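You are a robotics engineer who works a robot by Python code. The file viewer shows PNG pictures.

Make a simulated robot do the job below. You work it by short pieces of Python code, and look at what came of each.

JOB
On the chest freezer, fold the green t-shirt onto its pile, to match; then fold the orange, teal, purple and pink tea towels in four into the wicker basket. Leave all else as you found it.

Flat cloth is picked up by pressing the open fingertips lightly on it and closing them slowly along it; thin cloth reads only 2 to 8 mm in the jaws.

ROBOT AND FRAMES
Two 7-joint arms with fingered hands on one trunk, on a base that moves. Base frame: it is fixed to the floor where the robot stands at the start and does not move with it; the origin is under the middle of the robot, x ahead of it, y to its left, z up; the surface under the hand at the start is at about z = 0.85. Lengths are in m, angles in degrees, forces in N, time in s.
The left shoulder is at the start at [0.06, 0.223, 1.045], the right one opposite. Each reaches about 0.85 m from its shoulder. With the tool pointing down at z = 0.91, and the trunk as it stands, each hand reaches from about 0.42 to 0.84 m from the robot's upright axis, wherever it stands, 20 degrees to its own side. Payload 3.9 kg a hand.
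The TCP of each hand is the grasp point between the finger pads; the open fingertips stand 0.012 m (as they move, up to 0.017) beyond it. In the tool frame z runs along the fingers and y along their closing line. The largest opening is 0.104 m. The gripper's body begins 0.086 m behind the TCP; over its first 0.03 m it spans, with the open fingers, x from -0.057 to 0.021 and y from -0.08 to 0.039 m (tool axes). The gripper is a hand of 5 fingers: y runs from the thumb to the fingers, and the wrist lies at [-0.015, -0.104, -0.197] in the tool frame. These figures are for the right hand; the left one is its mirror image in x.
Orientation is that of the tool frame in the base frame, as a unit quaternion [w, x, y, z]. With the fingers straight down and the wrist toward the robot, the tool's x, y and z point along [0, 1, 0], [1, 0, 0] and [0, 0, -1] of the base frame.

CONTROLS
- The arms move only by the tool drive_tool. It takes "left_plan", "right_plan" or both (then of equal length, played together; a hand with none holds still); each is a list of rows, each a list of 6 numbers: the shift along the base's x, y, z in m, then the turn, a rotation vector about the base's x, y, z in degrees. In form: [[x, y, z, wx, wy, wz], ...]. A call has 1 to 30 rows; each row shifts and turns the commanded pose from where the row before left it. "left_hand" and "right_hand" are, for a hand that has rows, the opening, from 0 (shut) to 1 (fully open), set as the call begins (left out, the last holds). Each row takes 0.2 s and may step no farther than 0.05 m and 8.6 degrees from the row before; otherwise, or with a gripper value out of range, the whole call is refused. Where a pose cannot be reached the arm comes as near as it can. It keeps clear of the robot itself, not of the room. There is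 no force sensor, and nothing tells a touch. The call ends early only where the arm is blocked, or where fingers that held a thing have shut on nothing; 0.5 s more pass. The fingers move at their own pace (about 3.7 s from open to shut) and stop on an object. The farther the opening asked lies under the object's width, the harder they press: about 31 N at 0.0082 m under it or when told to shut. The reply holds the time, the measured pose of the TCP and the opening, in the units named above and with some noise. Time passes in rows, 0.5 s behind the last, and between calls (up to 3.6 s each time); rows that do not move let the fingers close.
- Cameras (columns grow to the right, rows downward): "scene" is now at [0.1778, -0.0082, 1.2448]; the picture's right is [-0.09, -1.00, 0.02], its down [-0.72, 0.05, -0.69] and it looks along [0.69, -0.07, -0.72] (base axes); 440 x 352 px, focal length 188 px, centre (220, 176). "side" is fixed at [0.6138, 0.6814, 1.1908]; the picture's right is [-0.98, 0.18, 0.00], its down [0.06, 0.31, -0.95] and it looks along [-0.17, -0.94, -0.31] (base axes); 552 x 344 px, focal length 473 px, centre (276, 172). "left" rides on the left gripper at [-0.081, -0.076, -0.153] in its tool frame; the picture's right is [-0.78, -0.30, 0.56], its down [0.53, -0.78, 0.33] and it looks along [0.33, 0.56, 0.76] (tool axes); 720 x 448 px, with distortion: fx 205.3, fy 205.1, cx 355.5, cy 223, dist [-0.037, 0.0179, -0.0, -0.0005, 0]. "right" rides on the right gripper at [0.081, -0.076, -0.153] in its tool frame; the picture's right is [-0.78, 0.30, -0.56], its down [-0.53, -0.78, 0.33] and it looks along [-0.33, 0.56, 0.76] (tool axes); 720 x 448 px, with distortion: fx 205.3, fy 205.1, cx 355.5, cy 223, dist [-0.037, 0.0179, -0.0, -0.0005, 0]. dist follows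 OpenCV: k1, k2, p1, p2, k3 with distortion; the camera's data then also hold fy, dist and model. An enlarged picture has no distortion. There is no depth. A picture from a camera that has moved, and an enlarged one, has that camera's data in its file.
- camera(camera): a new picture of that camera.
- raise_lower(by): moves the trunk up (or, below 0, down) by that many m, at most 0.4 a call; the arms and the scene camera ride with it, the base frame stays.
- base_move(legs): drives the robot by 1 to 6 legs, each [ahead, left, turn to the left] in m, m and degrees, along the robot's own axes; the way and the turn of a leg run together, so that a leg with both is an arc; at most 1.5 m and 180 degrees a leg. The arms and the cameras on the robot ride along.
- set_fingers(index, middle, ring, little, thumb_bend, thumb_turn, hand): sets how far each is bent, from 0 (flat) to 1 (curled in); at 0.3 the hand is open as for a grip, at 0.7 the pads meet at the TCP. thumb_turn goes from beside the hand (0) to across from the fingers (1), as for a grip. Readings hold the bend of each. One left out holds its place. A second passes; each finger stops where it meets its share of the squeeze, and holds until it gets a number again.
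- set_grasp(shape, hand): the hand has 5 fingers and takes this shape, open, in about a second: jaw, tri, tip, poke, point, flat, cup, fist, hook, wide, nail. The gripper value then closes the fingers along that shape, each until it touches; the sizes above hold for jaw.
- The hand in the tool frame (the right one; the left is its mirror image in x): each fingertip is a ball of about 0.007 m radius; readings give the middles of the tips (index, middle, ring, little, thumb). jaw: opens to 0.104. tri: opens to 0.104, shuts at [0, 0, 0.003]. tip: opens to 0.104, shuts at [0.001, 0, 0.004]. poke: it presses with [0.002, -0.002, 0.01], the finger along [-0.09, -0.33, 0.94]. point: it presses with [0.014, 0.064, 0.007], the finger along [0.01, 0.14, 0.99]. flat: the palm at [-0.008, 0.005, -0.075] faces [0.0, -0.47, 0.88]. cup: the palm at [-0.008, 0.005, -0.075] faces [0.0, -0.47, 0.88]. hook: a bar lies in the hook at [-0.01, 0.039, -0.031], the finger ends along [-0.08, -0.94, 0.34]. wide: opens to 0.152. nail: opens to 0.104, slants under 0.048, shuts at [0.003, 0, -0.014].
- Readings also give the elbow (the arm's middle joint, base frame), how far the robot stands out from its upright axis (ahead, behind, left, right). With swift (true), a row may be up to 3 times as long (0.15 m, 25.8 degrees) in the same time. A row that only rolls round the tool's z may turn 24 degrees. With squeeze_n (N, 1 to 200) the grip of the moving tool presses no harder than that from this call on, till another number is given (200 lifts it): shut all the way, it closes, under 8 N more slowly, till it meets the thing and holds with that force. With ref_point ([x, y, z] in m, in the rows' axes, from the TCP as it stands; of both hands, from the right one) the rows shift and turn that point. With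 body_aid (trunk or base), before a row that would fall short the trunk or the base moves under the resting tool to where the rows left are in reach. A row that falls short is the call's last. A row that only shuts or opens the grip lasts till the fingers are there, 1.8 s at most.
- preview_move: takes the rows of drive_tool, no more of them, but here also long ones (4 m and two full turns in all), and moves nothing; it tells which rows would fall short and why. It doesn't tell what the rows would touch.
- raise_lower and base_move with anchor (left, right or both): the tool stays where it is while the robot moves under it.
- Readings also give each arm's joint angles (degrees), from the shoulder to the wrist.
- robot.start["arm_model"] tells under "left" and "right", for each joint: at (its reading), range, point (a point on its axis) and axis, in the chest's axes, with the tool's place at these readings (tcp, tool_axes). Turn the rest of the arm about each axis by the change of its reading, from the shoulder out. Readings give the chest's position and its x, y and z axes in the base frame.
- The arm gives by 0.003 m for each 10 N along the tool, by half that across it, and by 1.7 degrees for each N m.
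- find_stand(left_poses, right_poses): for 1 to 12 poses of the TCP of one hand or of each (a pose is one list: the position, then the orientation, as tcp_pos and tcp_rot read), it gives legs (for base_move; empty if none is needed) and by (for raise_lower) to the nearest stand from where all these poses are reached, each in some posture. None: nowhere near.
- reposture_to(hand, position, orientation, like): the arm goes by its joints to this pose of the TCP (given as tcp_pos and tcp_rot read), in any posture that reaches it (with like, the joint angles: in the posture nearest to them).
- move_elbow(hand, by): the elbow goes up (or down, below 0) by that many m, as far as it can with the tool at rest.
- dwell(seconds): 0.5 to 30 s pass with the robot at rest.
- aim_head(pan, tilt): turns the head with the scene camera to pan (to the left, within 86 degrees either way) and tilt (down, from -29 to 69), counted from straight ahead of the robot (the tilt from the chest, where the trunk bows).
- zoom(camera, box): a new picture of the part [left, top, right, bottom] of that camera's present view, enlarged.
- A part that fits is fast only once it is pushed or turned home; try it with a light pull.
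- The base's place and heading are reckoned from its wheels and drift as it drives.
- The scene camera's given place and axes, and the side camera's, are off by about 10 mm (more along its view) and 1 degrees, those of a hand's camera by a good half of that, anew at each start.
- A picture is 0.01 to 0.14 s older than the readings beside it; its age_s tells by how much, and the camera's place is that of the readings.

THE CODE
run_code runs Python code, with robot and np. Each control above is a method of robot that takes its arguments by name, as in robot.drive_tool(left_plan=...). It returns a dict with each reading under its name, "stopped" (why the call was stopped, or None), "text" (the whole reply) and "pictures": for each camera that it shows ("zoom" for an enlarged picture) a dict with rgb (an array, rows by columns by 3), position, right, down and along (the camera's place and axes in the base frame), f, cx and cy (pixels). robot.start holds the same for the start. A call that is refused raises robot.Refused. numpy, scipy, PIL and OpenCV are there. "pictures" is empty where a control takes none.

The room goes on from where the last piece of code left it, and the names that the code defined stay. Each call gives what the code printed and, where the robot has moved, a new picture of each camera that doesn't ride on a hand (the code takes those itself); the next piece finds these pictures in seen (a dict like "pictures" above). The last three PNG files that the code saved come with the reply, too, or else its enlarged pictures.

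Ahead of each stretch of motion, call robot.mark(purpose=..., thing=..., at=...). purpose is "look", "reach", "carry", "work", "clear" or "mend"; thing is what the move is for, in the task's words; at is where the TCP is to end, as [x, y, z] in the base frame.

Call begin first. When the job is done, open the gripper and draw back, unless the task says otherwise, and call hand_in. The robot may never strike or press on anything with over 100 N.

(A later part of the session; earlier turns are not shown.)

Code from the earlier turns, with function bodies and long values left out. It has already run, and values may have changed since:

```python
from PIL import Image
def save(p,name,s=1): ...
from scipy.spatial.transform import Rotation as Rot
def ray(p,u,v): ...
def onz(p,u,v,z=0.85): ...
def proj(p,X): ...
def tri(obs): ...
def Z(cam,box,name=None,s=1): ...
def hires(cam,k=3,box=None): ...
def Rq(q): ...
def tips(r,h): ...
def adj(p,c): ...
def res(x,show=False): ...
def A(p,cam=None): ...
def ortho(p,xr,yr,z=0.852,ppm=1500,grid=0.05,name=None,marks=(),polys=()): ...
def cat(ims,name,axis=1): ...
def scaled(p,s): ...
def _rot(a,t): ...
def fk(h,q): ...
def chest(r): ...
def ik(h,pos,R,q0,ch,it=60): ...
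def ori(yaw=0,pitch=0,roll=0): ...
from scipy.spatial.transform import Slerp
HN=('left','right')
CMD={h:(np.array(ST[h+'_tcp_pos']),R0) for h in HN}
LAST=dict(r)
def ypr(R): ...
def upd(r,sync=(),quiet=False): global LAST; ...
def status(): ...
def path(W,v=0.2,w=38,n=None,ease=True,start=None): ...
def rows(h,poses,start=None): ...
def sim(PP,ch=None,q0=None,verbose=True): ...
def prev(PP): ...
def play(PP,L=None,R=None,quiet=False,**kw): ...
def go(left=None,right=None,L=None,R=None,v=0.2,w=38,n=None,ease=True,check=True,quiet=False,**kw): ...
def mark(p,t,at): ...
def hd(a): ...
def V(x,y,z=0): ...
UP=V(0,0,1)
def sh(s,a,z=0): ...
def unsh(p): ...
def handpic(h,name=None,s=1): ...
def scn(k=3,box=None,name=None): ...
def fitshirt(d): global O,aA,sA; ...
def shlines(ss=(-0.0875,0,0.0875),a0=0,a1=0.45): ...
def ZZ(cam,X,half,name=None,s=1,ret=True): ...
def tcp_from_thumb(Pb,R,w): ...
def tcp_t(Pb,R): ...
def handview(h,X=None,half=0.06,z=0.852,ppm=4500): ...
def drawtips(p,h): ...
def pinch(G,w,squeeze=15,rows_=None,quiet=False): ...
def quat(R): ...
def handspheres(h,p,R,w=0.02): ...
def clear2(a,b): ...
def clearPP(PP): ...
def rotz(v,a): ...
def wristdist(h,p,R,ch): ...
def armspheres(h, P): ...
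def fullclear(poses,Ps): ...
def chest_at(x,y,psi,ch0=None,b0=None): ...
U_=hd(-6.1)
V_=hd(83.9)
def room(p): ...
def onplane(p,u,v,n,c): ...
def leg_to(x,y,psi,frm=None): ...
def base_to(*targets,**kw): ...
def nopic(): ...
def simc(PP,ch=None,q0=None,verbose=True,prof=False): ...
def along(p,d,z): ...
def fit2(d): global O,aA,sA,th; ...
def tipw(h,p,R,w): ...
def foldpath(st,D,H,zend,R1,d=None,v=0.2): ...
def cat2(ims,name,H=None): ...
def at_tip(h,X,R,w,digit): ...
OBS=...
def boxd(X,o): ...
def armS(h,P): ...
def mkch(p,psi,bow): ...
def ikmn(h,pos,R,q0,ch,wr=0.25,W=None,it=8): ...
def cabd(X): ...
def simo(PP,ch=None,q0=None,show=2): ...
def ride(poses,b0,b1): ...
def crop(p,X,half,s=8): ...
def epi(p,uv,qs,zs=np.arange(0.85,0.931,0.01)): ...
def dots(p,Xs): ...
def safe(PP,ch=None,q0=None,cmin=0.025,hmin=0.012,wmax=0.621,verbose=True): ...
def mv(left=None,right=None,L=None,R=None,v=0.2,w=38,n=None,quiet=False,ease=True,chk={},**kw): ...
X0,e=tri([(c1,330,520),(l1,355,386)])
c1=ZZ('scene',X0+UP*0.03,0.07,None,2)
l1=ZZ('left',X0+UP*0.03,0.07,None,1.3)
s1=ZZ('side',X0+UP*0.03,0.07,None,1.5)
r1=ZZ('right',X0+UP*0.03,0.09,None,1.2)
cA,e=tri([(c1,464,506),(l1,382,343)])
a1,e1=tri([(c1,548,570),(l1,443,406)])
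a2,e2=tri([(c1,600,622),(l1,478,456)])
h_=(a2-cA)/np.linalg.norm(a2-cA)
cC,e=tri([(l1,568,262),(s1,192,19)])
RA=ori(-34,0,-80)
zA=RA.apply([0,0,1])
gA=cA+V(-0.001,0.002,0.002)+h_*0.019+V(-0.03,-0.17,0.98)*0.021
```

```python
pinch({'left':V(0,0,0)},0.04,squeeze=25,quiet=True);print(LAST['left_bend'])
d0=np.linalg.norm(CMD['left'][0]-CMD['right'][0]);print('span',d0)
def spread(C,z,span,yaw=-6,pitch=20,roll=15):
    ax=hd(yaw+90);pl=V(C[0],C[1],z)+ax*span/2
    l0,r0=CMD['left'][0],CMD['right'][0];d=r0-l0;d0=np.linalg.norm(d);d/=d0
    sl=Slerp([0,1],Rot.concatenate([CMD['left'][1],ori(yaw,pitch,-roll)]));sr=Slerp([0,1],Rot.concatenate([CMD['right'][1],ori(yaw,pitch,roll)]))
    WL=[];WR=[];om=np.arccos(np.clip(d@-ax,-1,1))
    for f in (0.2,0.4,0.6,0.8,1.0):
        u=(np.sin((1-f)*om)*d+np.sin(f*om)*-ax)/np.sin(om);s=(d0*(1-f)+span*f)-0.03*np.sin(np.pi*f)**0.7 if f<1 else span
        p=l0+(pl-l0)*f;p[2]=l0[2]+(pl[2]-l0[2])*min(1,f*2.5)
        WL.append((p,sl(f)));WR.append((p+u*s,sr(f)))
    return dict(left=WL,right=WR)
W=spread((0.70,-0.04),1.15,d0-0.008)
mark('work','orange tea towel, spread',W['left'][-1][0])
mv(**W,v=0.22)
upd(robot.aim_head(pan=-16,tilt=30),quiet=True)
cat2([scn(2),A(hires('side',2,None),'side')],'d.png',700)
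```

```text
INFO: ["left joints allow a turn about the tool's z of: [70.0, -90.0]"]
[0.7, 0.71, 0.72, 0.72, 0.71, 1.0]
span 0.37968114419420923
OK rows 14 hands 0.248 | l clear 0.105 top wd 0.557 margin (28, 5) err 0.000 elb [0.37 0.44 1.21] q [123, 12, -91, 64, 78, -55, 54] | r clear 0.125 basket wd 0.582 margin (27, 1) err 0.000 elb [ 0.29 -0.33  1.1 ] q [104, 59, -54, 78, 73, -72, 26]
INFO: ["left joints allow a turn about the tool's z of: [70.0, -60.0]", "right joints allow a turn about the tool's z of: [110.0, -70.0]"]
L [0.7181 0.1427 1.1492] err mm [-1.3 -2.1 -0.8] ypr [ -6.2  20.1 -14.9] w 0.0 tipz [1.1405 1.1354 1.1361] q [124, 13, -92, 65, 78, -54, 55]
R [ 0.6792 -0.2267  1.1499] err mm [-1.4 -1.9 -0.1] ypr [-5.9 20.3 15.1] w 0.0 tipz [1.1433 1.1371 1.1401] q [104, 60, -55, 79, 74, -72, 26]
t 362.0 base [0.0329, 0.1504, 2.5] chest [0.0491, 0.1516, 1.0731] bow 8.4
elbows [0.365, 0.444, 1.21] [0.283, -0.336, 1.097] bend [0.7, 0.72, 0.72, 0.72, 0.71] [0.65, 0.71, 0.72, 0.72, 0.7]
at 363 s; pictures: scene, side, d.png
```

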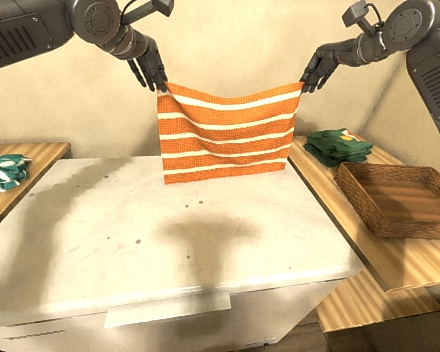

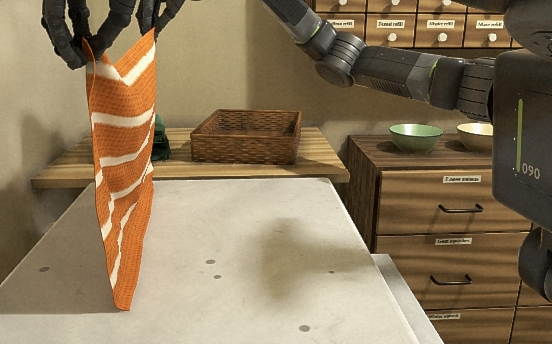

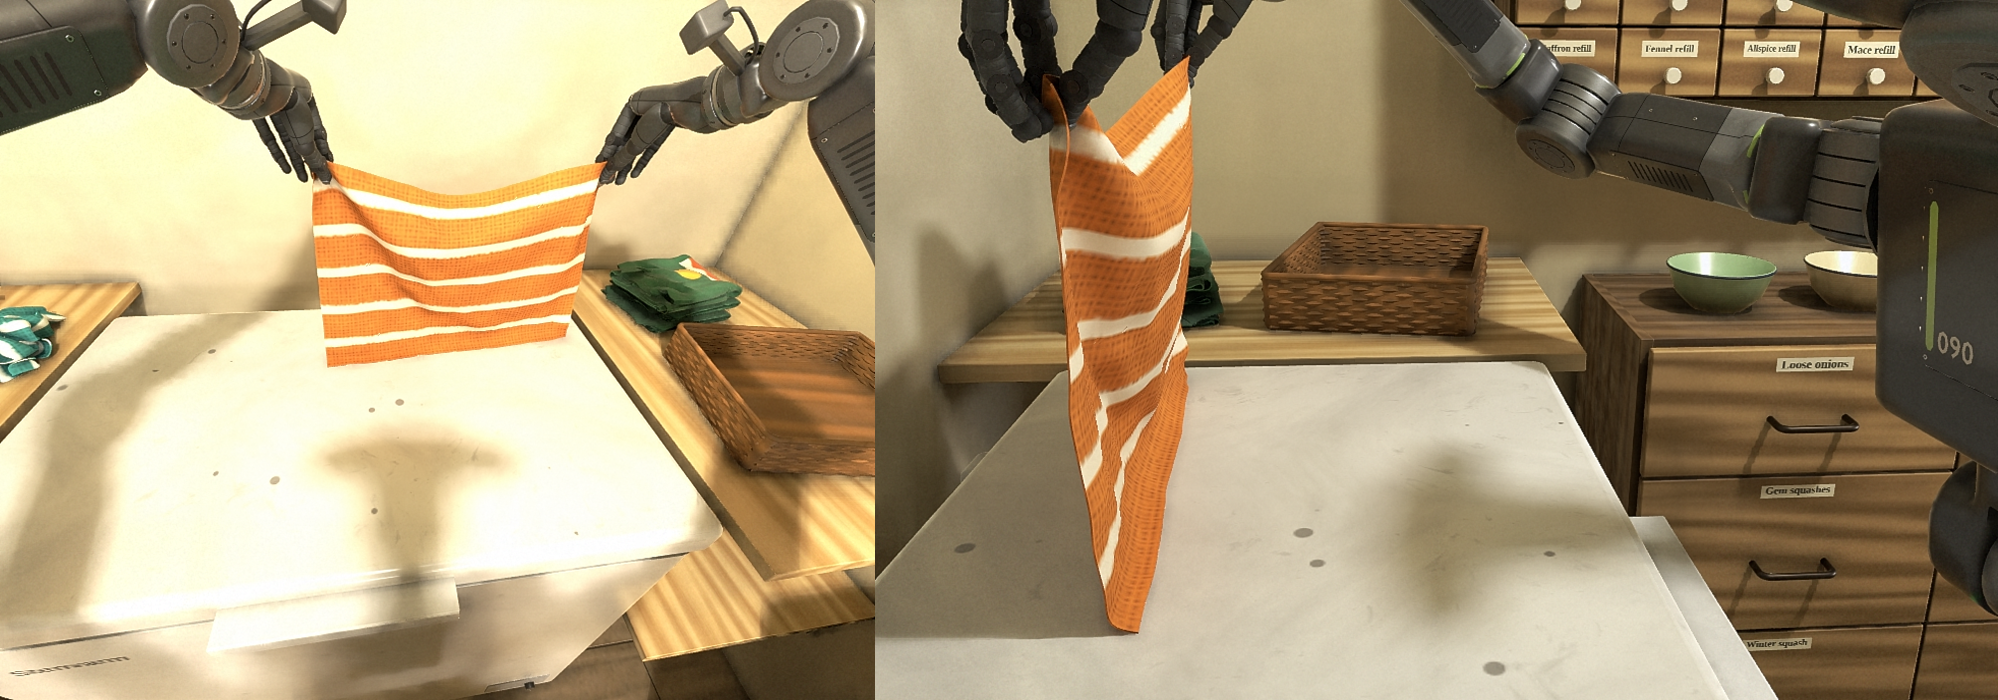

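```python
def pair(u,v,z,span,pitch,roll=15,yaw=-6.1):
    c=U_*u+V_*v+UP*z;ax=hd(yaw+90)
    return (c+ax*span/2,ori(yaw,pitch,-roll)),(c-ax*span/2,ori(yaw,pitch,roll))
def pairs(L):
    P=[pair(*a) for a in L];return dict(left=[p[0] for p in P],right=[p[1] for p in P])
v0=room((CMD['left'][0]+CMD['right'][0])/2)[1];print(v0)
sp=0.381
mark('work','orange tea towel, first fold',pair(0.69,v0,0.875,sp,0)[0][0])
mv(**pairs([(0.725,v0,1.18,0.378,22),(0.735,v0,1.185,sp,24),(0.71,v0,1.15,sp,26),(0.60,v0,1.055,sp,24),(0.50,v0,0.975,sp,14)]),v=0.16)
c1=scn(2);cat2([c1,A(hires('side',2,None),'side')],'d.png',700)
ortho(c1,(0.45,0.8),(-0.3,0.22),0.852,1800,0.02,'o.png');
```

```text
0.03461133217003496
OK rows 13 hands 0.250 | l clear 0.203 hand-wall wd 0.588 margin (20, 4) err 0.000 elb [0.34 0.55 1.17] q [120, 33, -101, 123, 53, -64, 99] | r clear 0.113 cab wd 0.546 margin (14, 4) err 0.000 elb [ 0.06 -0.4   1.09] q [81, 103, -62, 130, 77, -49, 48]
INFO: ["left joints allow a turn about the tool's z of: [40.0, -100.0]", "right joints allow a turn about the tool's z of: [130.0, -210.0]"]
L [0.5204 0.1691 0.9751] err mm [-0.7 -1.6  0.1] ypr [ -6.2  14.2 -15.1] w 0.0 tipz [0.9672 0.9612 0.9627] q [119, 33, -99, 123, 53, -65, 98]
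R [ 0.4786 -0.2101  0.9748] err mm [-2.  -2.  -0.2] ypr [-6.1 14.2 15.4] w 0.0 tipz [0.9673 0.9617 0.9649] q [84, 103, -64, 130, 78, -48, 47]
t 367.1 base [0.0329, 0.1504, 2.5] chest [0.0474, 0.1516, 1.0725] bow 8.4
elbows [0.338, 0.55, 1.164] [0.056, -0.393, 1.09] bend [0.7, 0.72, 0.72, 0.72, 0.71] [0.65, 0.71, 0.72, 0.72, 0.7]
at 367 s; pictures: scene, side, d.png, o.png
```

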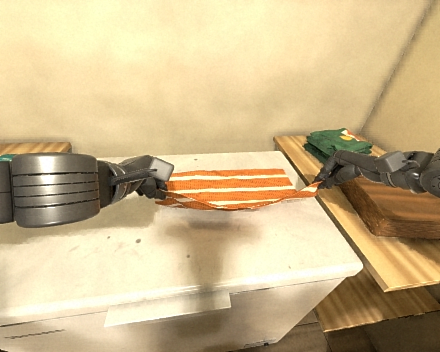

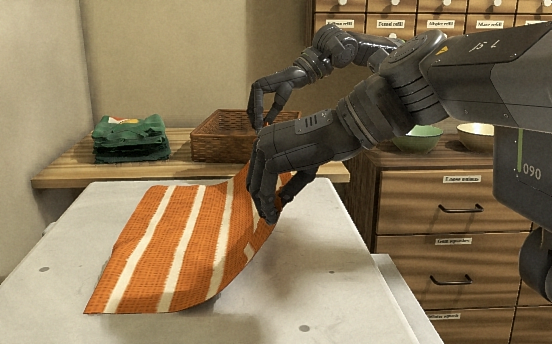

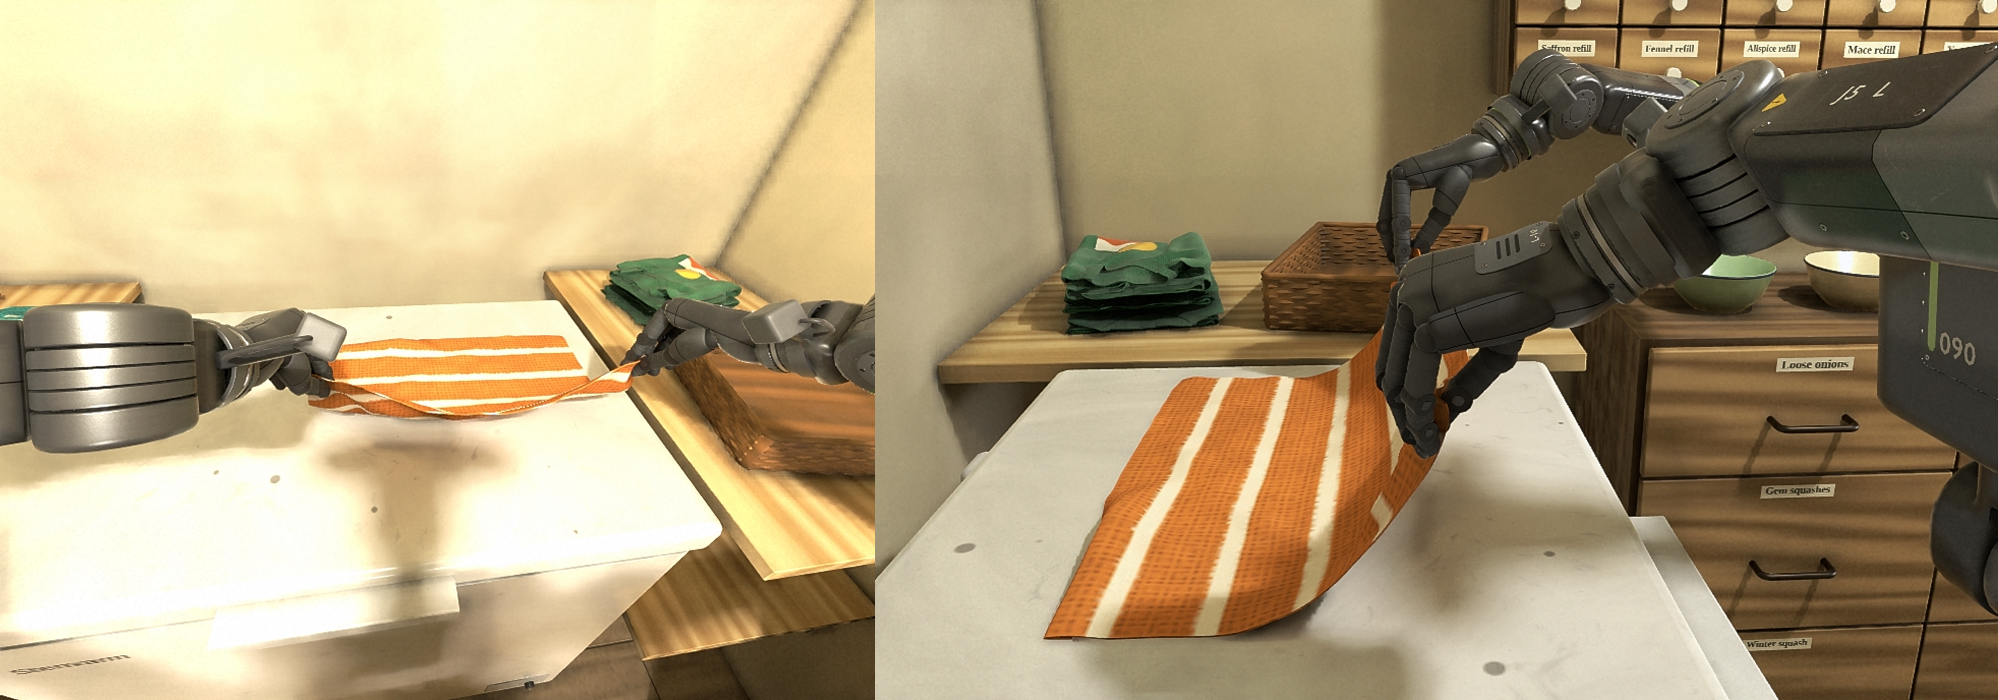

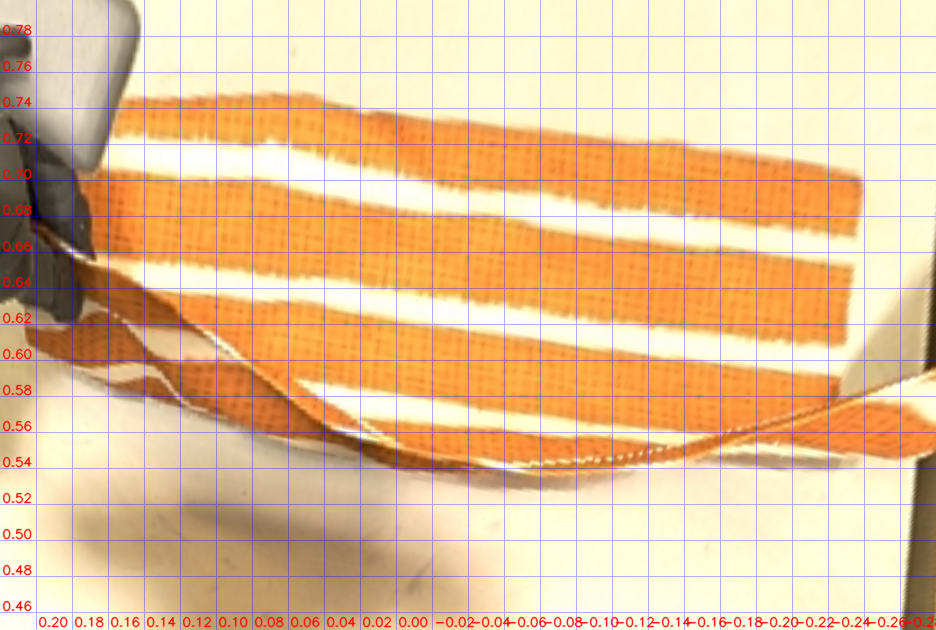

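```python
l1=handpic('left');r1=handpic('right');s1=A(hires('side',2,None),'side')
cat2([ortho(q_,(0.55,0.8),(-0.28,0.26),0.852,1500,0.02) for q_ in (l1,r1)],'o.png')
k=688/700
for n,(u,v) in dict(left=((1044-875)*k,637*k),right=((1180-875)*k,379*k)).items(): X=onz(s1,u,v,0.852);print(n,X,room(X))
cat2([ZZ('left',CMD['left'][0],0.05),ZZ('right',CMD['right'][0],0.05)],'h.png')
```

```text
left [0.7498 0.1601 0.852 ] [0.7285 0.2388 0.852 ]
right [ 0.7003 -0.2705  0.852 ] [ 0.725  -0.1946  0.852 ]
at 367 s; pictures: o.png, h.png
```

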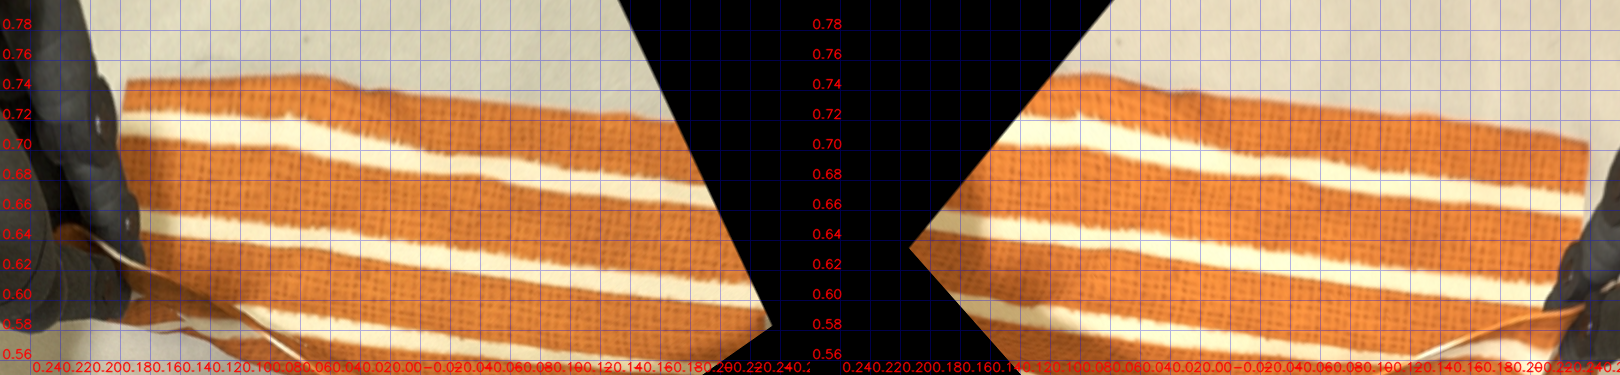

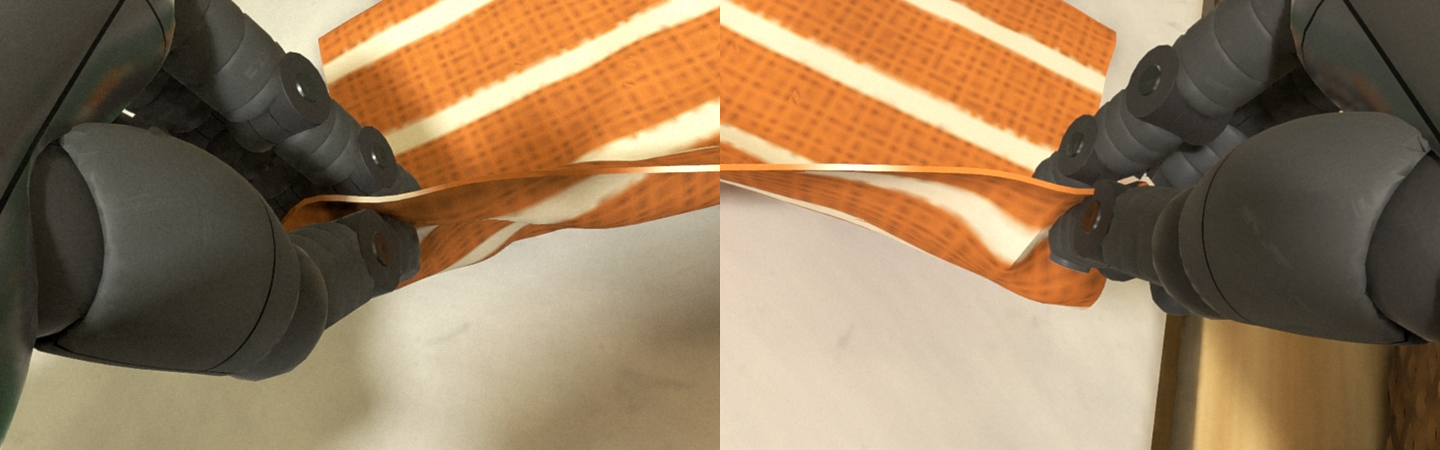

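```python
v1=0.039;sp=0.384
mv(**pairs([(0.52,v1,0.99,sp,8,14),(0.575,v1,0.992,sp,-4,12),(0.645,v1,0.935,sp,-16,10),(0.697,v1,0.877,sp,-24,8)]),v=0.15)
c1=scn(3,[100,100,340,260],'c.png')
cat2([ortho(q_,(0.52,0.8),(-0.28,0.24),0.854,1500,0.02) for q_ in (c1,)]+[ZZ('side',V(0.66,0.1,0.87),0.1)],'o.png',560)
cat2([ZZ('left',CMD['left'][0],0.06),ZZ('right',CMD['right'][0],0.06)],'h.png')
```

```text
NOT OK rows 10 hands 0.191 | l clear 0.156 top wd 0.655 margin (1, 2) err 0.193 elb [0.38 0.25 1.08] q [100, -22, -96, 15, 102, -80, 5] | r clear 0.073 basket wd 0.595 margin (18, 4) err 0.000 elb [ 0.36 -0.27  1.04] q [91, 42, -65, 46, 76, -87, 14]
Traceback (most recent call last):
  File "code164", line 2, in <module>
    mv(**pairs([(0.52,v1,0.99,sp,8,14),(0.575,v1,0.992,sp,-4,12),(0.645,v1,0.935,sp,-16,10),(0.697,v1,0.877,sp,-24,8)]),v=0.15)
    ~~^^^^^^^^^^^^^^^^^^^^^^^^^^^^^^^^^^^^^^^^^^^^^^^^^^^^^^^^^^^^^^^^^^^^^^^^^^^^^^^^^^^^^^^^^^^^^^^^^^^^^^^^^^^^^^^^^^^^^^^^^
  File "code154", line 19, in mv
    if not safe(PP,**chk): raise RuntimeError('unsafe')
                           ^^^^^^^^^^^^^^^^^^^^^^^^^^^^
RuntimeError: unsafe
at 367 s; pictures: none, as the robot has not moved
```

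```python
mv(**pairs([(0.52,v1,0.99,sp,10,14),(0.575,v1,0.992,sp,2,13),(0.645,v1,0.935,sp,-5,12),(0.697,v1,0.877,sp,-10,12)]),v=0.15)
c1=scn(3,[100,100,340,260],'c.png')
cat2([ortho(q_,(0.52,0.8),(-0.28,0.24),0.854,1500,0.02) for q_ in (c1,)]+[ZZ('side',V(0.66,0.1,0.87),0.1)],'o.png',560)
cat2([ZZ('left',CMD['left'][0],0.06),ZZ('right',CMD['right'][0],0.06)],'h.png')
```

```text
OK rows 10 hands 0.242 | l clear 0.17 top wd 0.600 margin (25, 4) err 0.000 elb [0.4  0.39 1.09] q [103, 3, -98, 44, 92, -59, 38] | r clear 0.061 basket wd 0.546 margin (17, 4) err 0.000 elb [ 0.31 -0.32  1.03] q [85, 54, -63, 67, 77, -72, 23]
INFO: ["left joints allow a turn about the tool's z of: [40.0, -40.0]", "right joints allow a turn about the tool's z of: [90.0, -60.0]"]
L [0.7172 0.1542 0.8765] err mm [-0.4 -1.4 -0.5] ypr [ -6.1 -10.  -12.1] w 0.0 tipz [0.8666 0.8632 0.8681] q [102, 4, -96, 46, 90, -60, 40]
R [ 0.6756 -0.2276  0.8763] err mm [-1.2 -1.4 -0.7] ypr [-6.3 -9.7 12.1] w 0.0 tipz [0.865  0.8633 0.8662] q [84, 56, -63, 69, 77, -72, 24]
t 369.9 base [0.0329, 0.1505, 2.5] chest [0.0493, 0.1512, 1.0735] bow 8.4
elbows [0.403, 0.395, 1.089] [0.302, -0.32, 1.028] bend [0.7, 0.72, 0.72, 0.72, 0.71] [0.65, 0.71, 0.72, 0.72, 0.7]
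at 370 s; pictures: scene, side, c.png, o.png, h.png
```

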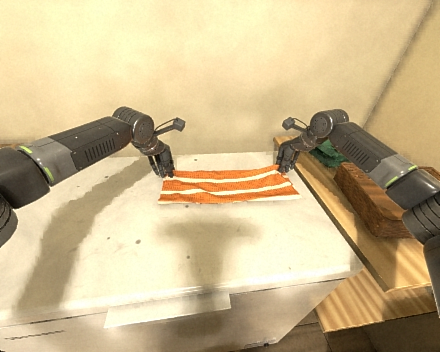

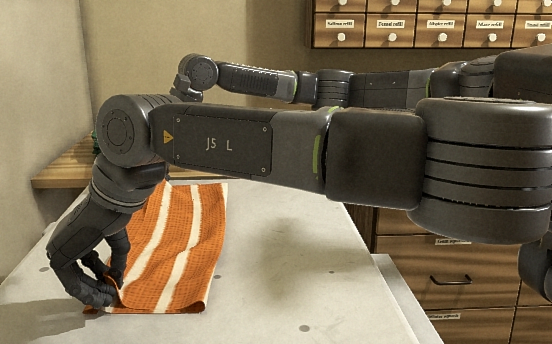

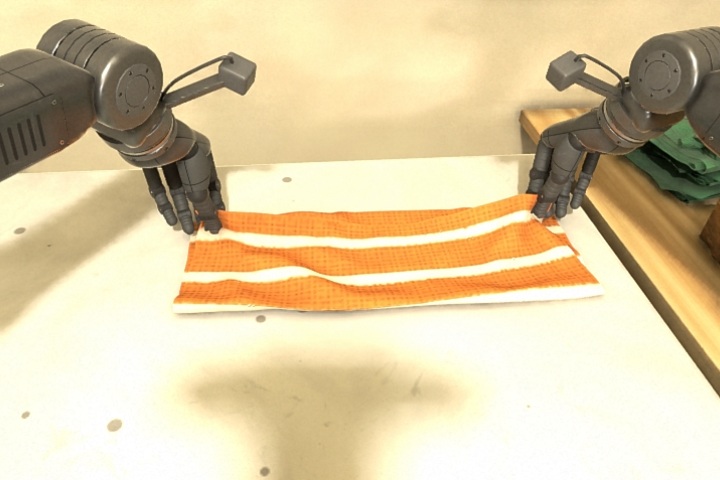

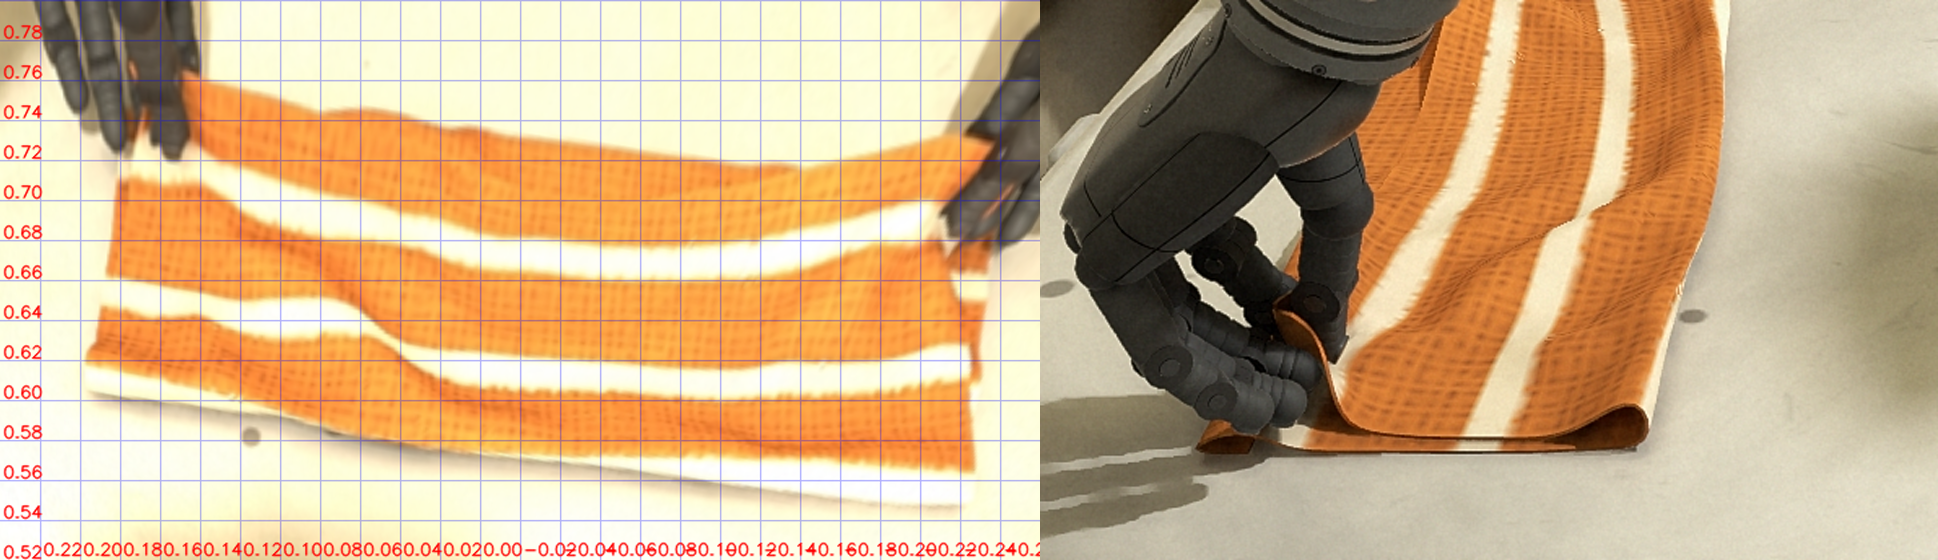

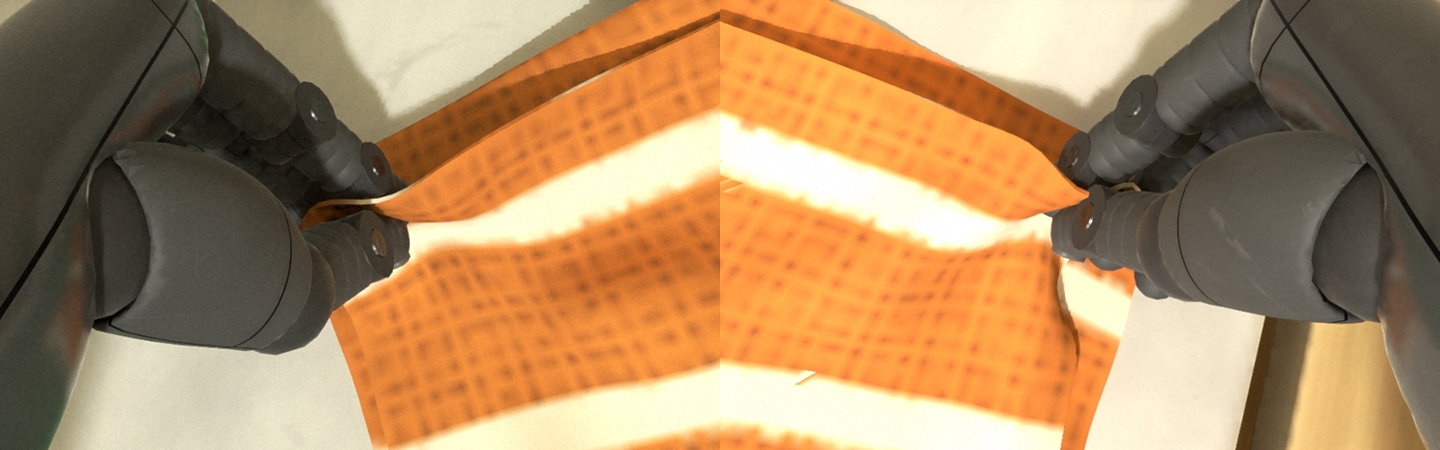

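```python
v1=0.0335;sp=0.395
mv(**pairs([(0.704,v1,0.875,sp,-10,12)]),v=0.06,quiet=True)
mark('clear','orange tea towel',pair(0.72,v1,0.93,sp,0)[0][0])
mv(**pairs([(0.716,v1,0.878,sp,-8,12),(0.726,v1,0.886,sp+0.004,-3,12),(0.715,v1,0.935,sp+0.01,8,10)]),L=0.22,R=0.22,v=0.08)
c1=scn(3,[100,100,340,260],'c.png')
cat2([ortho(q_,(0.52,0.8),(-0.28,0.24),0.854,1500,0.02) for q_ in (c1,)]+[ZZ('side',V(0.66,0.1,0.87),0.1)],'o.png',560)
cat2([handpic('left'),handpic('right')],'h.png')
```

```text
OK rows 3 hands 0.245 | l clear 0.165 top wd 0.604 margin (24, 2) err 0.000 elb [0.41 0.38 1.09] q [102, 2, -96, 41, 91, -60, 37] | r clear 0.06 basket wd 0.554 margin (42, 6) err 0.000 elb [ 0.31 -0.32  1.03] q [85, 54, -63, 64, 78, -72, 20]
INFO: ["left joints allow a turn about the tool's z of: [40.0, -30.0]", "right joints allow a turn about the tool's z of: [90.0, -50.0]"]
OK rows 6 hands 0.251 | l clear 0.164 top wd 0.608 margin (24, 2) err 0.000 elb [0.4  0.43 1.13] q [109, 11, -102, 63, 74, -49, 57] | r clear 0.059 basket wd 0.557 margin (44, 6) err 0.000 elb [ 0.27 -0.35  1.03] q [84, 62, -60, 80, 70, -60, 27]
INFO: ["left joints allow a turn about the tool's z of: [60.0, -60.0]", "right joints allow a turn about the tool's z of: [120.0, -70.0]"]
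L [0.7352 0.1581 0.9345] err mm [-0.8 -0.6 -0.5] ypr [-6.2  8.1 -9.7] w 0.0252 tipz [0.927  0.9245 0.9216] q [110, 11, -102, 64, 74, -48, 58]
R [ 0.6914 -0.2451  0.9341] err mm [-1.6 -1.1 -0.9] ypr [-6.3  8.1 10.2] w 0.0235 tipz [0.9269 0.9231 0.9216] q [84, 63, -61, 81, 71, -60, 28]
t 373.0 base [0.0329, 0.1504, 2.5] chest [0.0494, 0.1513, 1.073] bow 8.5
elbows [0.394, 0.436, 1.128] [0.267, -0.346, 1.037] bend [0.61, 0.61, 0.61, 0.61, 0.6] [0.61, 0.61, 0.61, 0.61, 0.61]
at 373 s; pictures: scene, side, c.png, o.png, h.png
```

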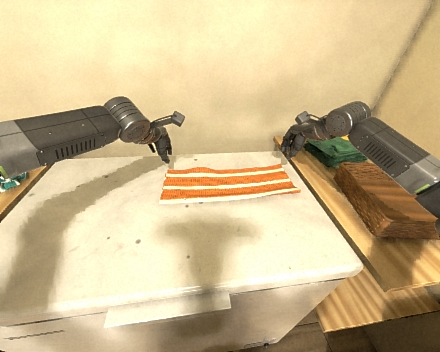

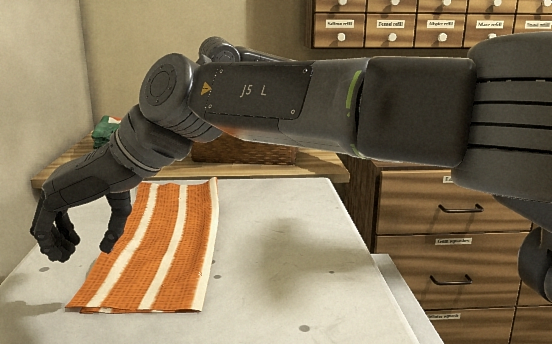

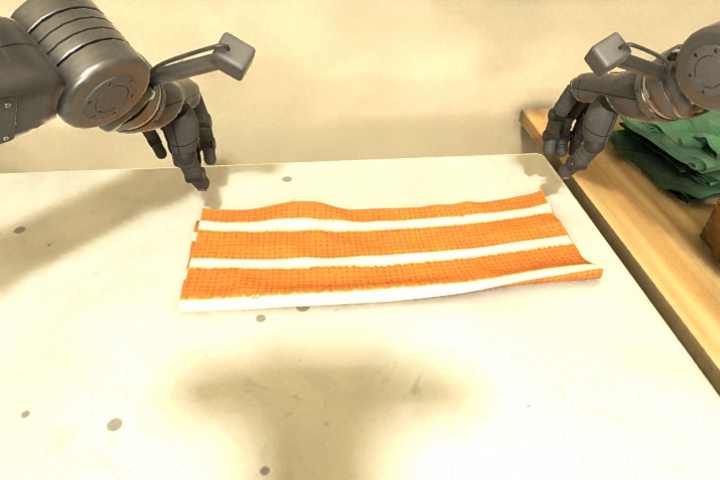

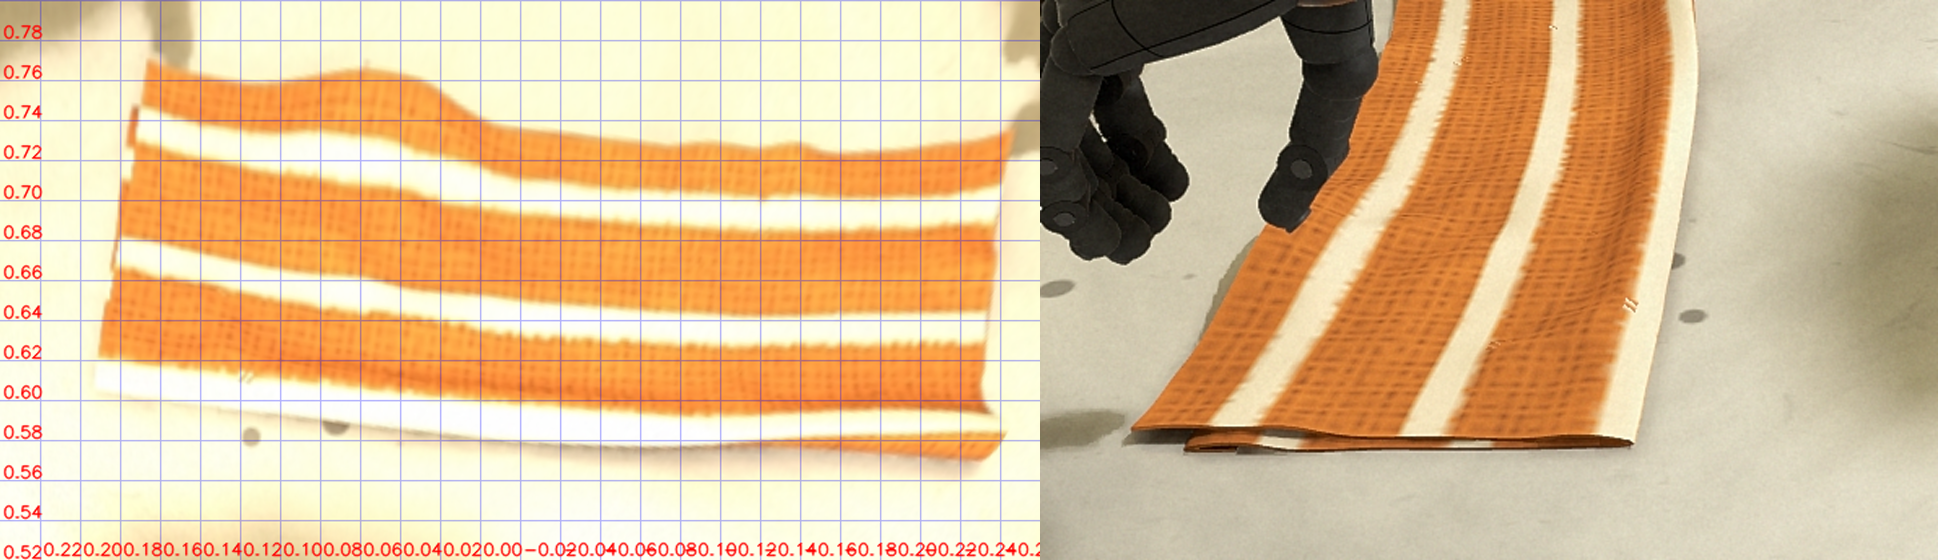

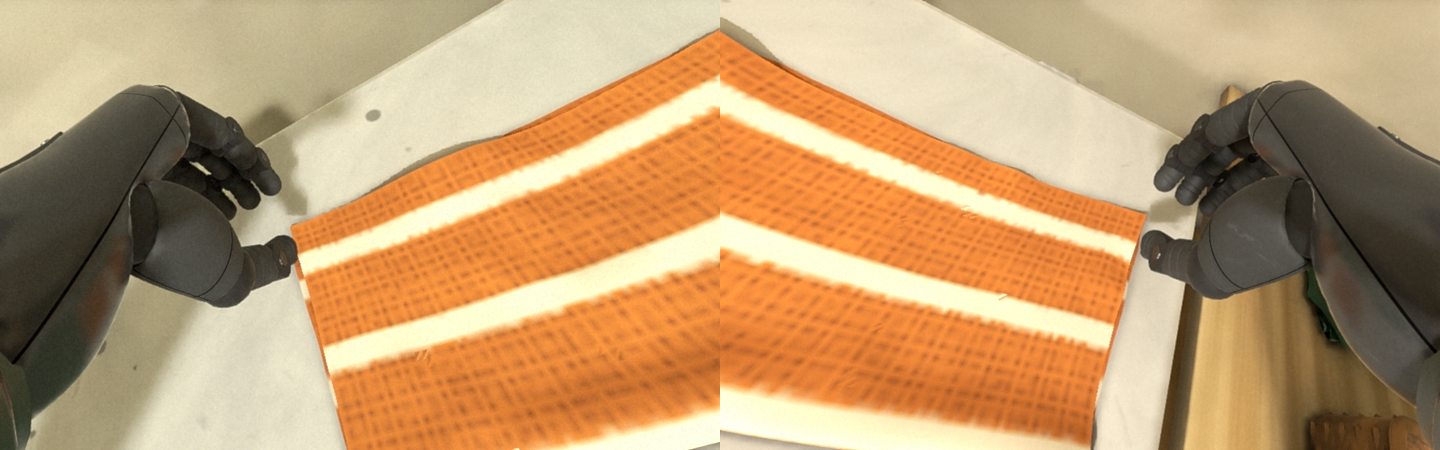

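```python
c1=scn(3,[300,130,440,270],'c.png')
ortho(c1,(0.25,0.68),(-0.75,-0.3),0.92,1600,0.02,'o.png')
gM=V(0.655,-0.025,0.8615)
for hdg in (-96,84):
    W={'right':[(V(0.67,-0.15,0.96),ori(-6+(hdg+6)*0.5,4,4)),(gM+UP*0.04,ori(hdg,2)),(gM,ori(hdg,2))],'left':[(V(0.72,0.36,1.0),ori(5,10)),(V(0.71,0.58,1.0),ori(15,12)),(V(0.71,0.6,1.0),ori(15,12))]}
    PP=path(W);safe(PP);q=safe.q
    S={h:PP[h][-1] for h in HN}
    W2={'right':[(gM+UP*0.12,ori(hdg,2)),(V(0.6,-0.15,1.15),ori(hdg*0.7-105*0.3,5)),(V(0.53,-0.33,1.15),ori(hdg*0.3-105*0.7,10)),(V(0.485,-0.44,1.08),ori(-105,15)),(V(0.438,-0.609,0.878),ori(-105,0))],'left':[S['left']]*5}
    safe(path(W2,start=S),q0=q)
```

```text
NOT OK rows 15 hands 0.244 | r clear 0.077 basket wd 0.577 margin (1, 6) err 0.012 elb [ 0.42 -0.11  1.09] q [103, 12, -103, 55, 75, -112, 136] | l clear 0.16 rack wd 0.553 margin (35, 2) err 0.000 elb [0.27 0.63 1.15] q [121, 52, -108, 70, 76, -52, 37]
NOT OK rows 25 hands 0.306 | r clear 0.098 basket wd 0.593 margin (1, 3) err 0.007 elb [ 0.17 -0.39  1.11] q [143, 79, -146, 62, 65, -82, 91] | l clear 0.16 rack wd 0.540 margin (38, 3) err 0.000 elb [0.27 0.63 1.15] q [121, 52, -108, 70, 76, -52, 37]
OK rows 14 hands 0.261 | r clear 0.071 basket wd 0.566 margin (31, 6) err 0.000 elb [ 0.38 -0.23  1.  ] q [83, 35, -60, 60, 103, -82, -61] | l clear 0.16 rack wd 0.552 margin (36, 2) err 0.000 elb [0.27 0.63 1.15] q [121, 52, -108, 70, 76, -52, 37]
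NOT OK rows 36 hands 0.458 | r clear 0.09 basket wd 0.573 margin (1, 3) err 0.027 elb [ 0.17 -0.39  1.11] q [143, 79, -146, 62, 65, -82, 91] | l clear 0.16 rack wd 0.540 margin (38, 3) err 0.000 elb [0.27 0.63 1.15] q [121, 52, -108, 70, 76, -52, 37]
at 373 s; pictures: c.png, o.png
```

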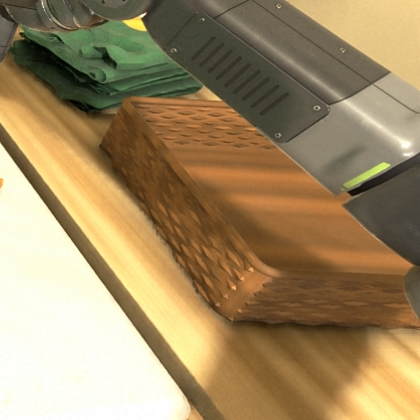

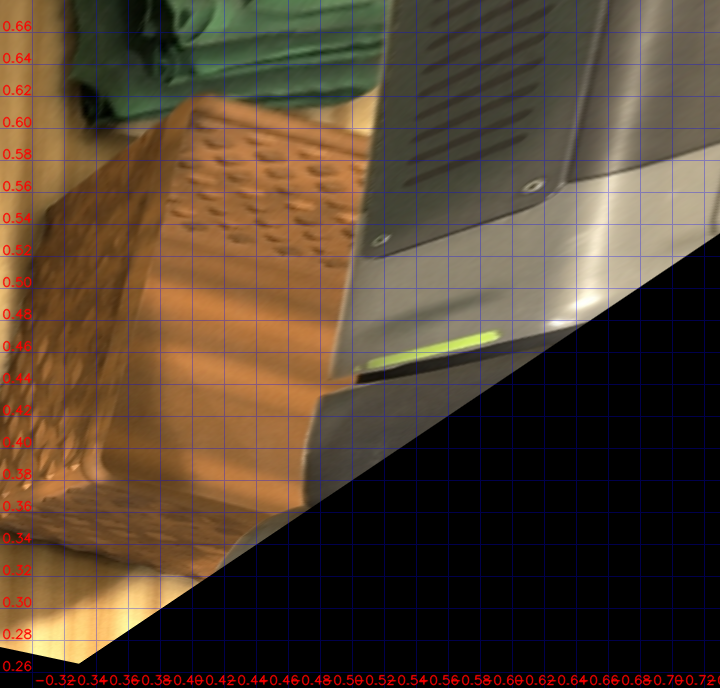

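```python
BC=V(0.458,-0.537);OBS['basket']=(BC,-15.4,(0.125,0.157),0.925);bl=hd(-105.4)
bb=LAST['robot x, y, heading']
for hdg,rl in ((-96,9),(-90,9)):
    W={'right':[(V(0.67,-0.15,0.96),ori(-48,4,10)),(gM+UP*0.04,ori(hdg,2,rl)),(gM,ori(hdg,2,rl))],'left':[(V(0.72,0.36,1.0),ori(5,10)),(V(0.71,0.58,1.0),ori(15,12)),(V(0.71,0.6,1.0),ori(15,12))]}
    PP=path(W);safe(PP);q=safe.q
S={h:PP[h][-1] for h in HN}
P1=path({'right':[(gM+UP*0.1,ori(-92,6,12)),(V(0.62,-0.1,1.15),ori(-85,12,15))]},start=S);P1['left']=[S['left']]*len(P1['right']);safe(P1,q0=q);q1=safe.q
for B in [(0.033,0.15,2.5),(0.033,0.12,-10),(0.033,0.08,-18),(0.035,0.04,-25)]:
    S1=ride({h:P1[h][-1] for h in HN},bb,B)
    W2={'right':[(BC-bl*0.17+UP*1.15,ori(-105,15,12)),(BC-bl*0.095+UP*1.07,ori(-105,15,10)),(BC+bl*0.062+UP*0.878,ori(-105,2,8))],'left':[S1['left']]*3}
    print(B,S1['right'][0]);safe(path(W2,start=S1),chest_at(*B),q1)
nopic()
```

```text
NOT OK rows 14 hands 0.251 | r clear 0.072 basket wd 0.549 margin (1, 6) err 0.011 elb [ 0.42 -0.13  1.08] q [101, 17, -99, 67, 67, -112, 146] | l clear 0.16 rack wd 0.552 margin (36, 2) err 0.000 elb [0.27 0.63 1.15] q [120, 52, -108, 70, 76, -52, 37]
NOT OK rows 14 hands 0.250 | r clear 0.072 basket wd 0.536 margin (1, 6) err 0.011 elb [ 0.42 -0.15  1.07] q [99, 19, -95, 71, 62, -112, 142] | l clear 0.16 rack wd 0.552 margin (36, 2) err 0.000 elb [0.27 0.63 1.15] q [121, 52, -108, 70, 76, -52, 37]
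OK rows 9 hands 0.291 | r clear 0.161 top wd 0.539 margin (1, 6) err 0.004 elb [ 0.33 -0.18  1.27] q [142, 24, -116, 77, 80, -114, 123] | l clear 0.16 rack wd 0.540 margin (38, 3) err 0.000 elb [0.27 0.63 1.15] q [121, 52, -108, 70, 76, -52, 37]
(0.033, 0.15, 2.5) [ 0.6201 -0.1004  1.15  ]
OK rows 18 hands 0.424 | r clear 0.091 basket wd 0.526 margin (1, 3) err 0.001 elb [ 0.14 -0.4   1.08] q [152, 88, -146, 74, 52, -84, 98] | l clear 0.161 rack wd 0.540 margin (38, 3) err 0.000 elb [0.27 0.63 1.15] q [121, 52, -108, 70, 76, -52, 37]
(0.033, 0.12, -10) [ 0.552  -0.2515  1.15  ]
OK rows 14 hands 0.422 | r clear 0.091 basket wd 0.531 margin (1, 6) err 0.000 elb [ 0.14 -0.42  1.13] q [128, 64, -135, 73, 67, -78, 109] | l clear 0.187 hand-wall wd 0.540 margin (38, 3) err 0.000 elb [0.37 0.54 1.15] q [121, 52, -108, 70, 76, -52, 37]
(0.033, 0.08, -18) [ 0.4952 -0.3601  1.15  ]
OK rows 11 hands 0.399 | r clear 0.071 cab wd 0.532 margin (1, 6) err 0.000 elb [ 0.14 -0.45  1.14] q [121, 51, -128, 73, 69, -80, 114] | l clear 0.139 hand-wall wd 0.540 margin (38, 3) err 0.000 elb [0.42 0.45 1.15] q [121, 52, -108, 70, 76, -52, 37]
(0.035, 0.04, -25) [ 0.4401 -0.4532  1.15  ]
OK rows 13 hands 0.316 | r clear 0.049 cab wd 0.554 margin (1, 6) err 0.000 elb [ 0.14 -0.47  1.14] q [118, 39, -125, 74, 72, -82, 118] | l clear 0.101 hand-wall wd 0.540 margin (38, 3) err 0.000 elb [0.47 0.36 1.15] q [121, 52, -108, 70, 76, -52, 37]
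at 373 s; pictures: z.png
```

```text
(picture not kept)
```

```python
RM=ori(84,2,0)
WA={'right':[(V(0.675,-0.15,0.95),ori(40,4,4)),(gM+UP*0.04,RM)],'left':[(V(0.72,0.36,1.0),ori(5,10)),(V(0.70,0.58,1.0),ori(15,12))]}
PP=path(WA);safe(PP);q=safe.q
S={'left':PP['left'][-1],'right':(gM,RM)}
P1=path({'right':[(gM+UP*0.1,RM),(V(0.64,-0.07,1.15),ori(45,8,0))]},start=S);P1['left']=[S['left']]*len(P1['right']);safe(P1,q0=q);q1=safe.q
for B in [(0.033,0.12,-10),(0.033,0.09,-16),(0.033,0.07,-20)]:
    S1=ride({h:P1[h][-1] for h in HN},bb,B)
    W2={'right':[(V(0.53,-0.33,1.15),ori(-40,10,5)),(BC-bl*0.15+UP*1.14,ori(-105,12,8)),(BC-bl*0.095+UP*1.05,ori(-105,12,6)),(BC+bl*0.062+UP*0.878,ori(-105,0,4))],'left':[S1['left']]*4}
    print(B,S1['right'][0]);P2=path(W2,start=S1);safe(P2,chest_at(*B),q1)
nopic()
```

```text
OK rows 13 hands 0.261 | r clear 0.065 basket wd 0.566 margin (29, 6) err 0.000 elb [ 0.38 -0.23  1.02] q [87, 35, -60, 60, 103, -85, -59] | l clear 0.158 rack wd 0.553 margin (35, 2) err 0.000 elb [0.27 0.63 1.15] q [122, 53, -109, 75, 73, -54, 42]
OK rows 9 hands 0.440 | r clear 0.079 basket wd 0.572 margin (24, 6) err 0.000 elb [ 0.35 -0.27  1.13] q [111, 43, -58, 69, 95, -87, -12] | l clear 0.158 rack wd 0.524 margin (38, 3) err 0.000 elb [0.27 0.63 1.15] q [122, 53, -109, 75, 73, -54, 42]
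(0.033, 0.12, -10) [ 0.578  -0.2266  1.15  ]
NOT OK rows 28 hands 0.468 | r clear 0.097 basket wd 0.546 margin (1, 6) err 0.011 elb [ 0.15 -0.41  1.13] q [124, 62, -131, 67, 70, -80, 103] | l clear 0.199 hand-wall wd 0.524 margin (38, 3) err 0.000 elb [0.36 0.54 1.15] q [122, 53, -109, 75, 73, -54, 42]
(0.033, 0.09, -16) [ 0.5388 -0.3116  1.15  ]
NOT OK rows 27 hands 0.429 | r clear 0.082 cab wd 0.544 margin (1, 6) err 0.007 elb [ 0.15 -0.44  1.13] q [119, 53, -126, 68, 72, -82, 107] | l clear 0.163 hand-wall wd 0.524 margin (38, 3) err 0.000 elb [0.41 0.47 1.15] q [122, 53, -109, 75, 73, -54, 42]
(0.033, 0.07, -20) [ 0.5095 -0.366   1.15  ]
NOT OK rows 27 hands 0.374 | r clear 0.07 cab wd 0.548 margin (1, 6) err 0.006 elb [ 0.15 -0.45  1.13] q [117, 46, -123, 68, 72, -83, 109] | l clear 0.143 hand-wall wd 0.524 margin (38, 3) err 0.000 elb [0.43 0.43 1.15] q [122, 53, -109, 75, 73, -54, 42]
at 373 s; pictures: z.png
```

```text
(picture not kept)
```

```python
B=(0.033,0.10,-14);S1=ride({h:P1[h][-1] for h in HN},bb,B)
W2={'right':[(V(0.53,-0.33,1.15),ori(-40,25,8)),(BC-bl*0.15+UP*1.135,ori(-105,35,10)),(BC-bl*0.095+UP*1.05,ori(-105,28,8)),(BC+bl*0.062+UP*0.878,ori(-105,0,4))],'left':[S1['left']]*4}
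safe(path(W2,start=S1),chest_at(*B),q1)
mark('reach','orange tea towel, middle of the strip',gM)
mv(**WA,R=0.67,L=0.4)
r1=handpic('right');t=tips(LAST,'right')
ortho(r1,(0.55,0.77),(-0.27,0.22),0.855,2000,0.02,'o.png',marks=t[[0,1,2,4]]);
cat2([handpic('left'),r1],'h.png')
```

```text
NOT OK rows 27 hands 0.369 | r clear 0.094 cab wd 0.544 margin (1, 6) err 0.019 elb [ 0.15 -0.43  1.14] q [124, 54, -135, 68, 75, -79, 106] | l clear 0.174 hand-wall wd 0.524 margin (38, 3) err 0.000 elb [0.39 0.5  1.15] q [122, 53, -109, 75, 73, -54, 42]
OK rows 13 hands 0.261 | l clear 0.158 rack wd 0.553 margin (35, 2) err 0.000 elb [0.27 0.63 1.15] q [122, 53, -109, 75, 73, -54, 42] | r clear 0.065 basket wd 0.566 margin (29, 6) err 0.000 elb [ 0.38 -0.23  1.02] q [87, 35, -60, 60, 103, -85, -59]
INFO: ["left joints allow a turn about the tool's z of: [70.0, -90.0]", "right joints allow a turn about the tool's z of: [210.0, -40.0]"]
L [0.699  0.5794 1.0001] err mm [-1.  -0.6  0.1] ypr [14.9 12.1  0.1] w 0.0423 tipz [0.9951 0.9952 0.9836] q [122, 53, -109, 76, 72, -54, 43]
R [ 0.6542 -0.0263  0.9014] err mm [-0.8 -1.3 -0.1] ypr [83.8  2.1 -0. ] w 0.0696 tipz [0.8916 0.8918 0.8897] q [87, 36, -59, 61, 103, -85, -58]
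t 376.9 base [0.0329, 0.1504, 2.5] chest [0.0491, 0.1537, 1.0737] bow 8.4
elbows [0.262, 0.636, 1.149] [0.375, -0.233, 1.023] bend [0.54, 0.54, 0.54, 0.54, 0.53] [0.43, 0.43, 0.43, 0.44, 0.43]
at 377 s; pictures: scene, side, o.png, h.png
```

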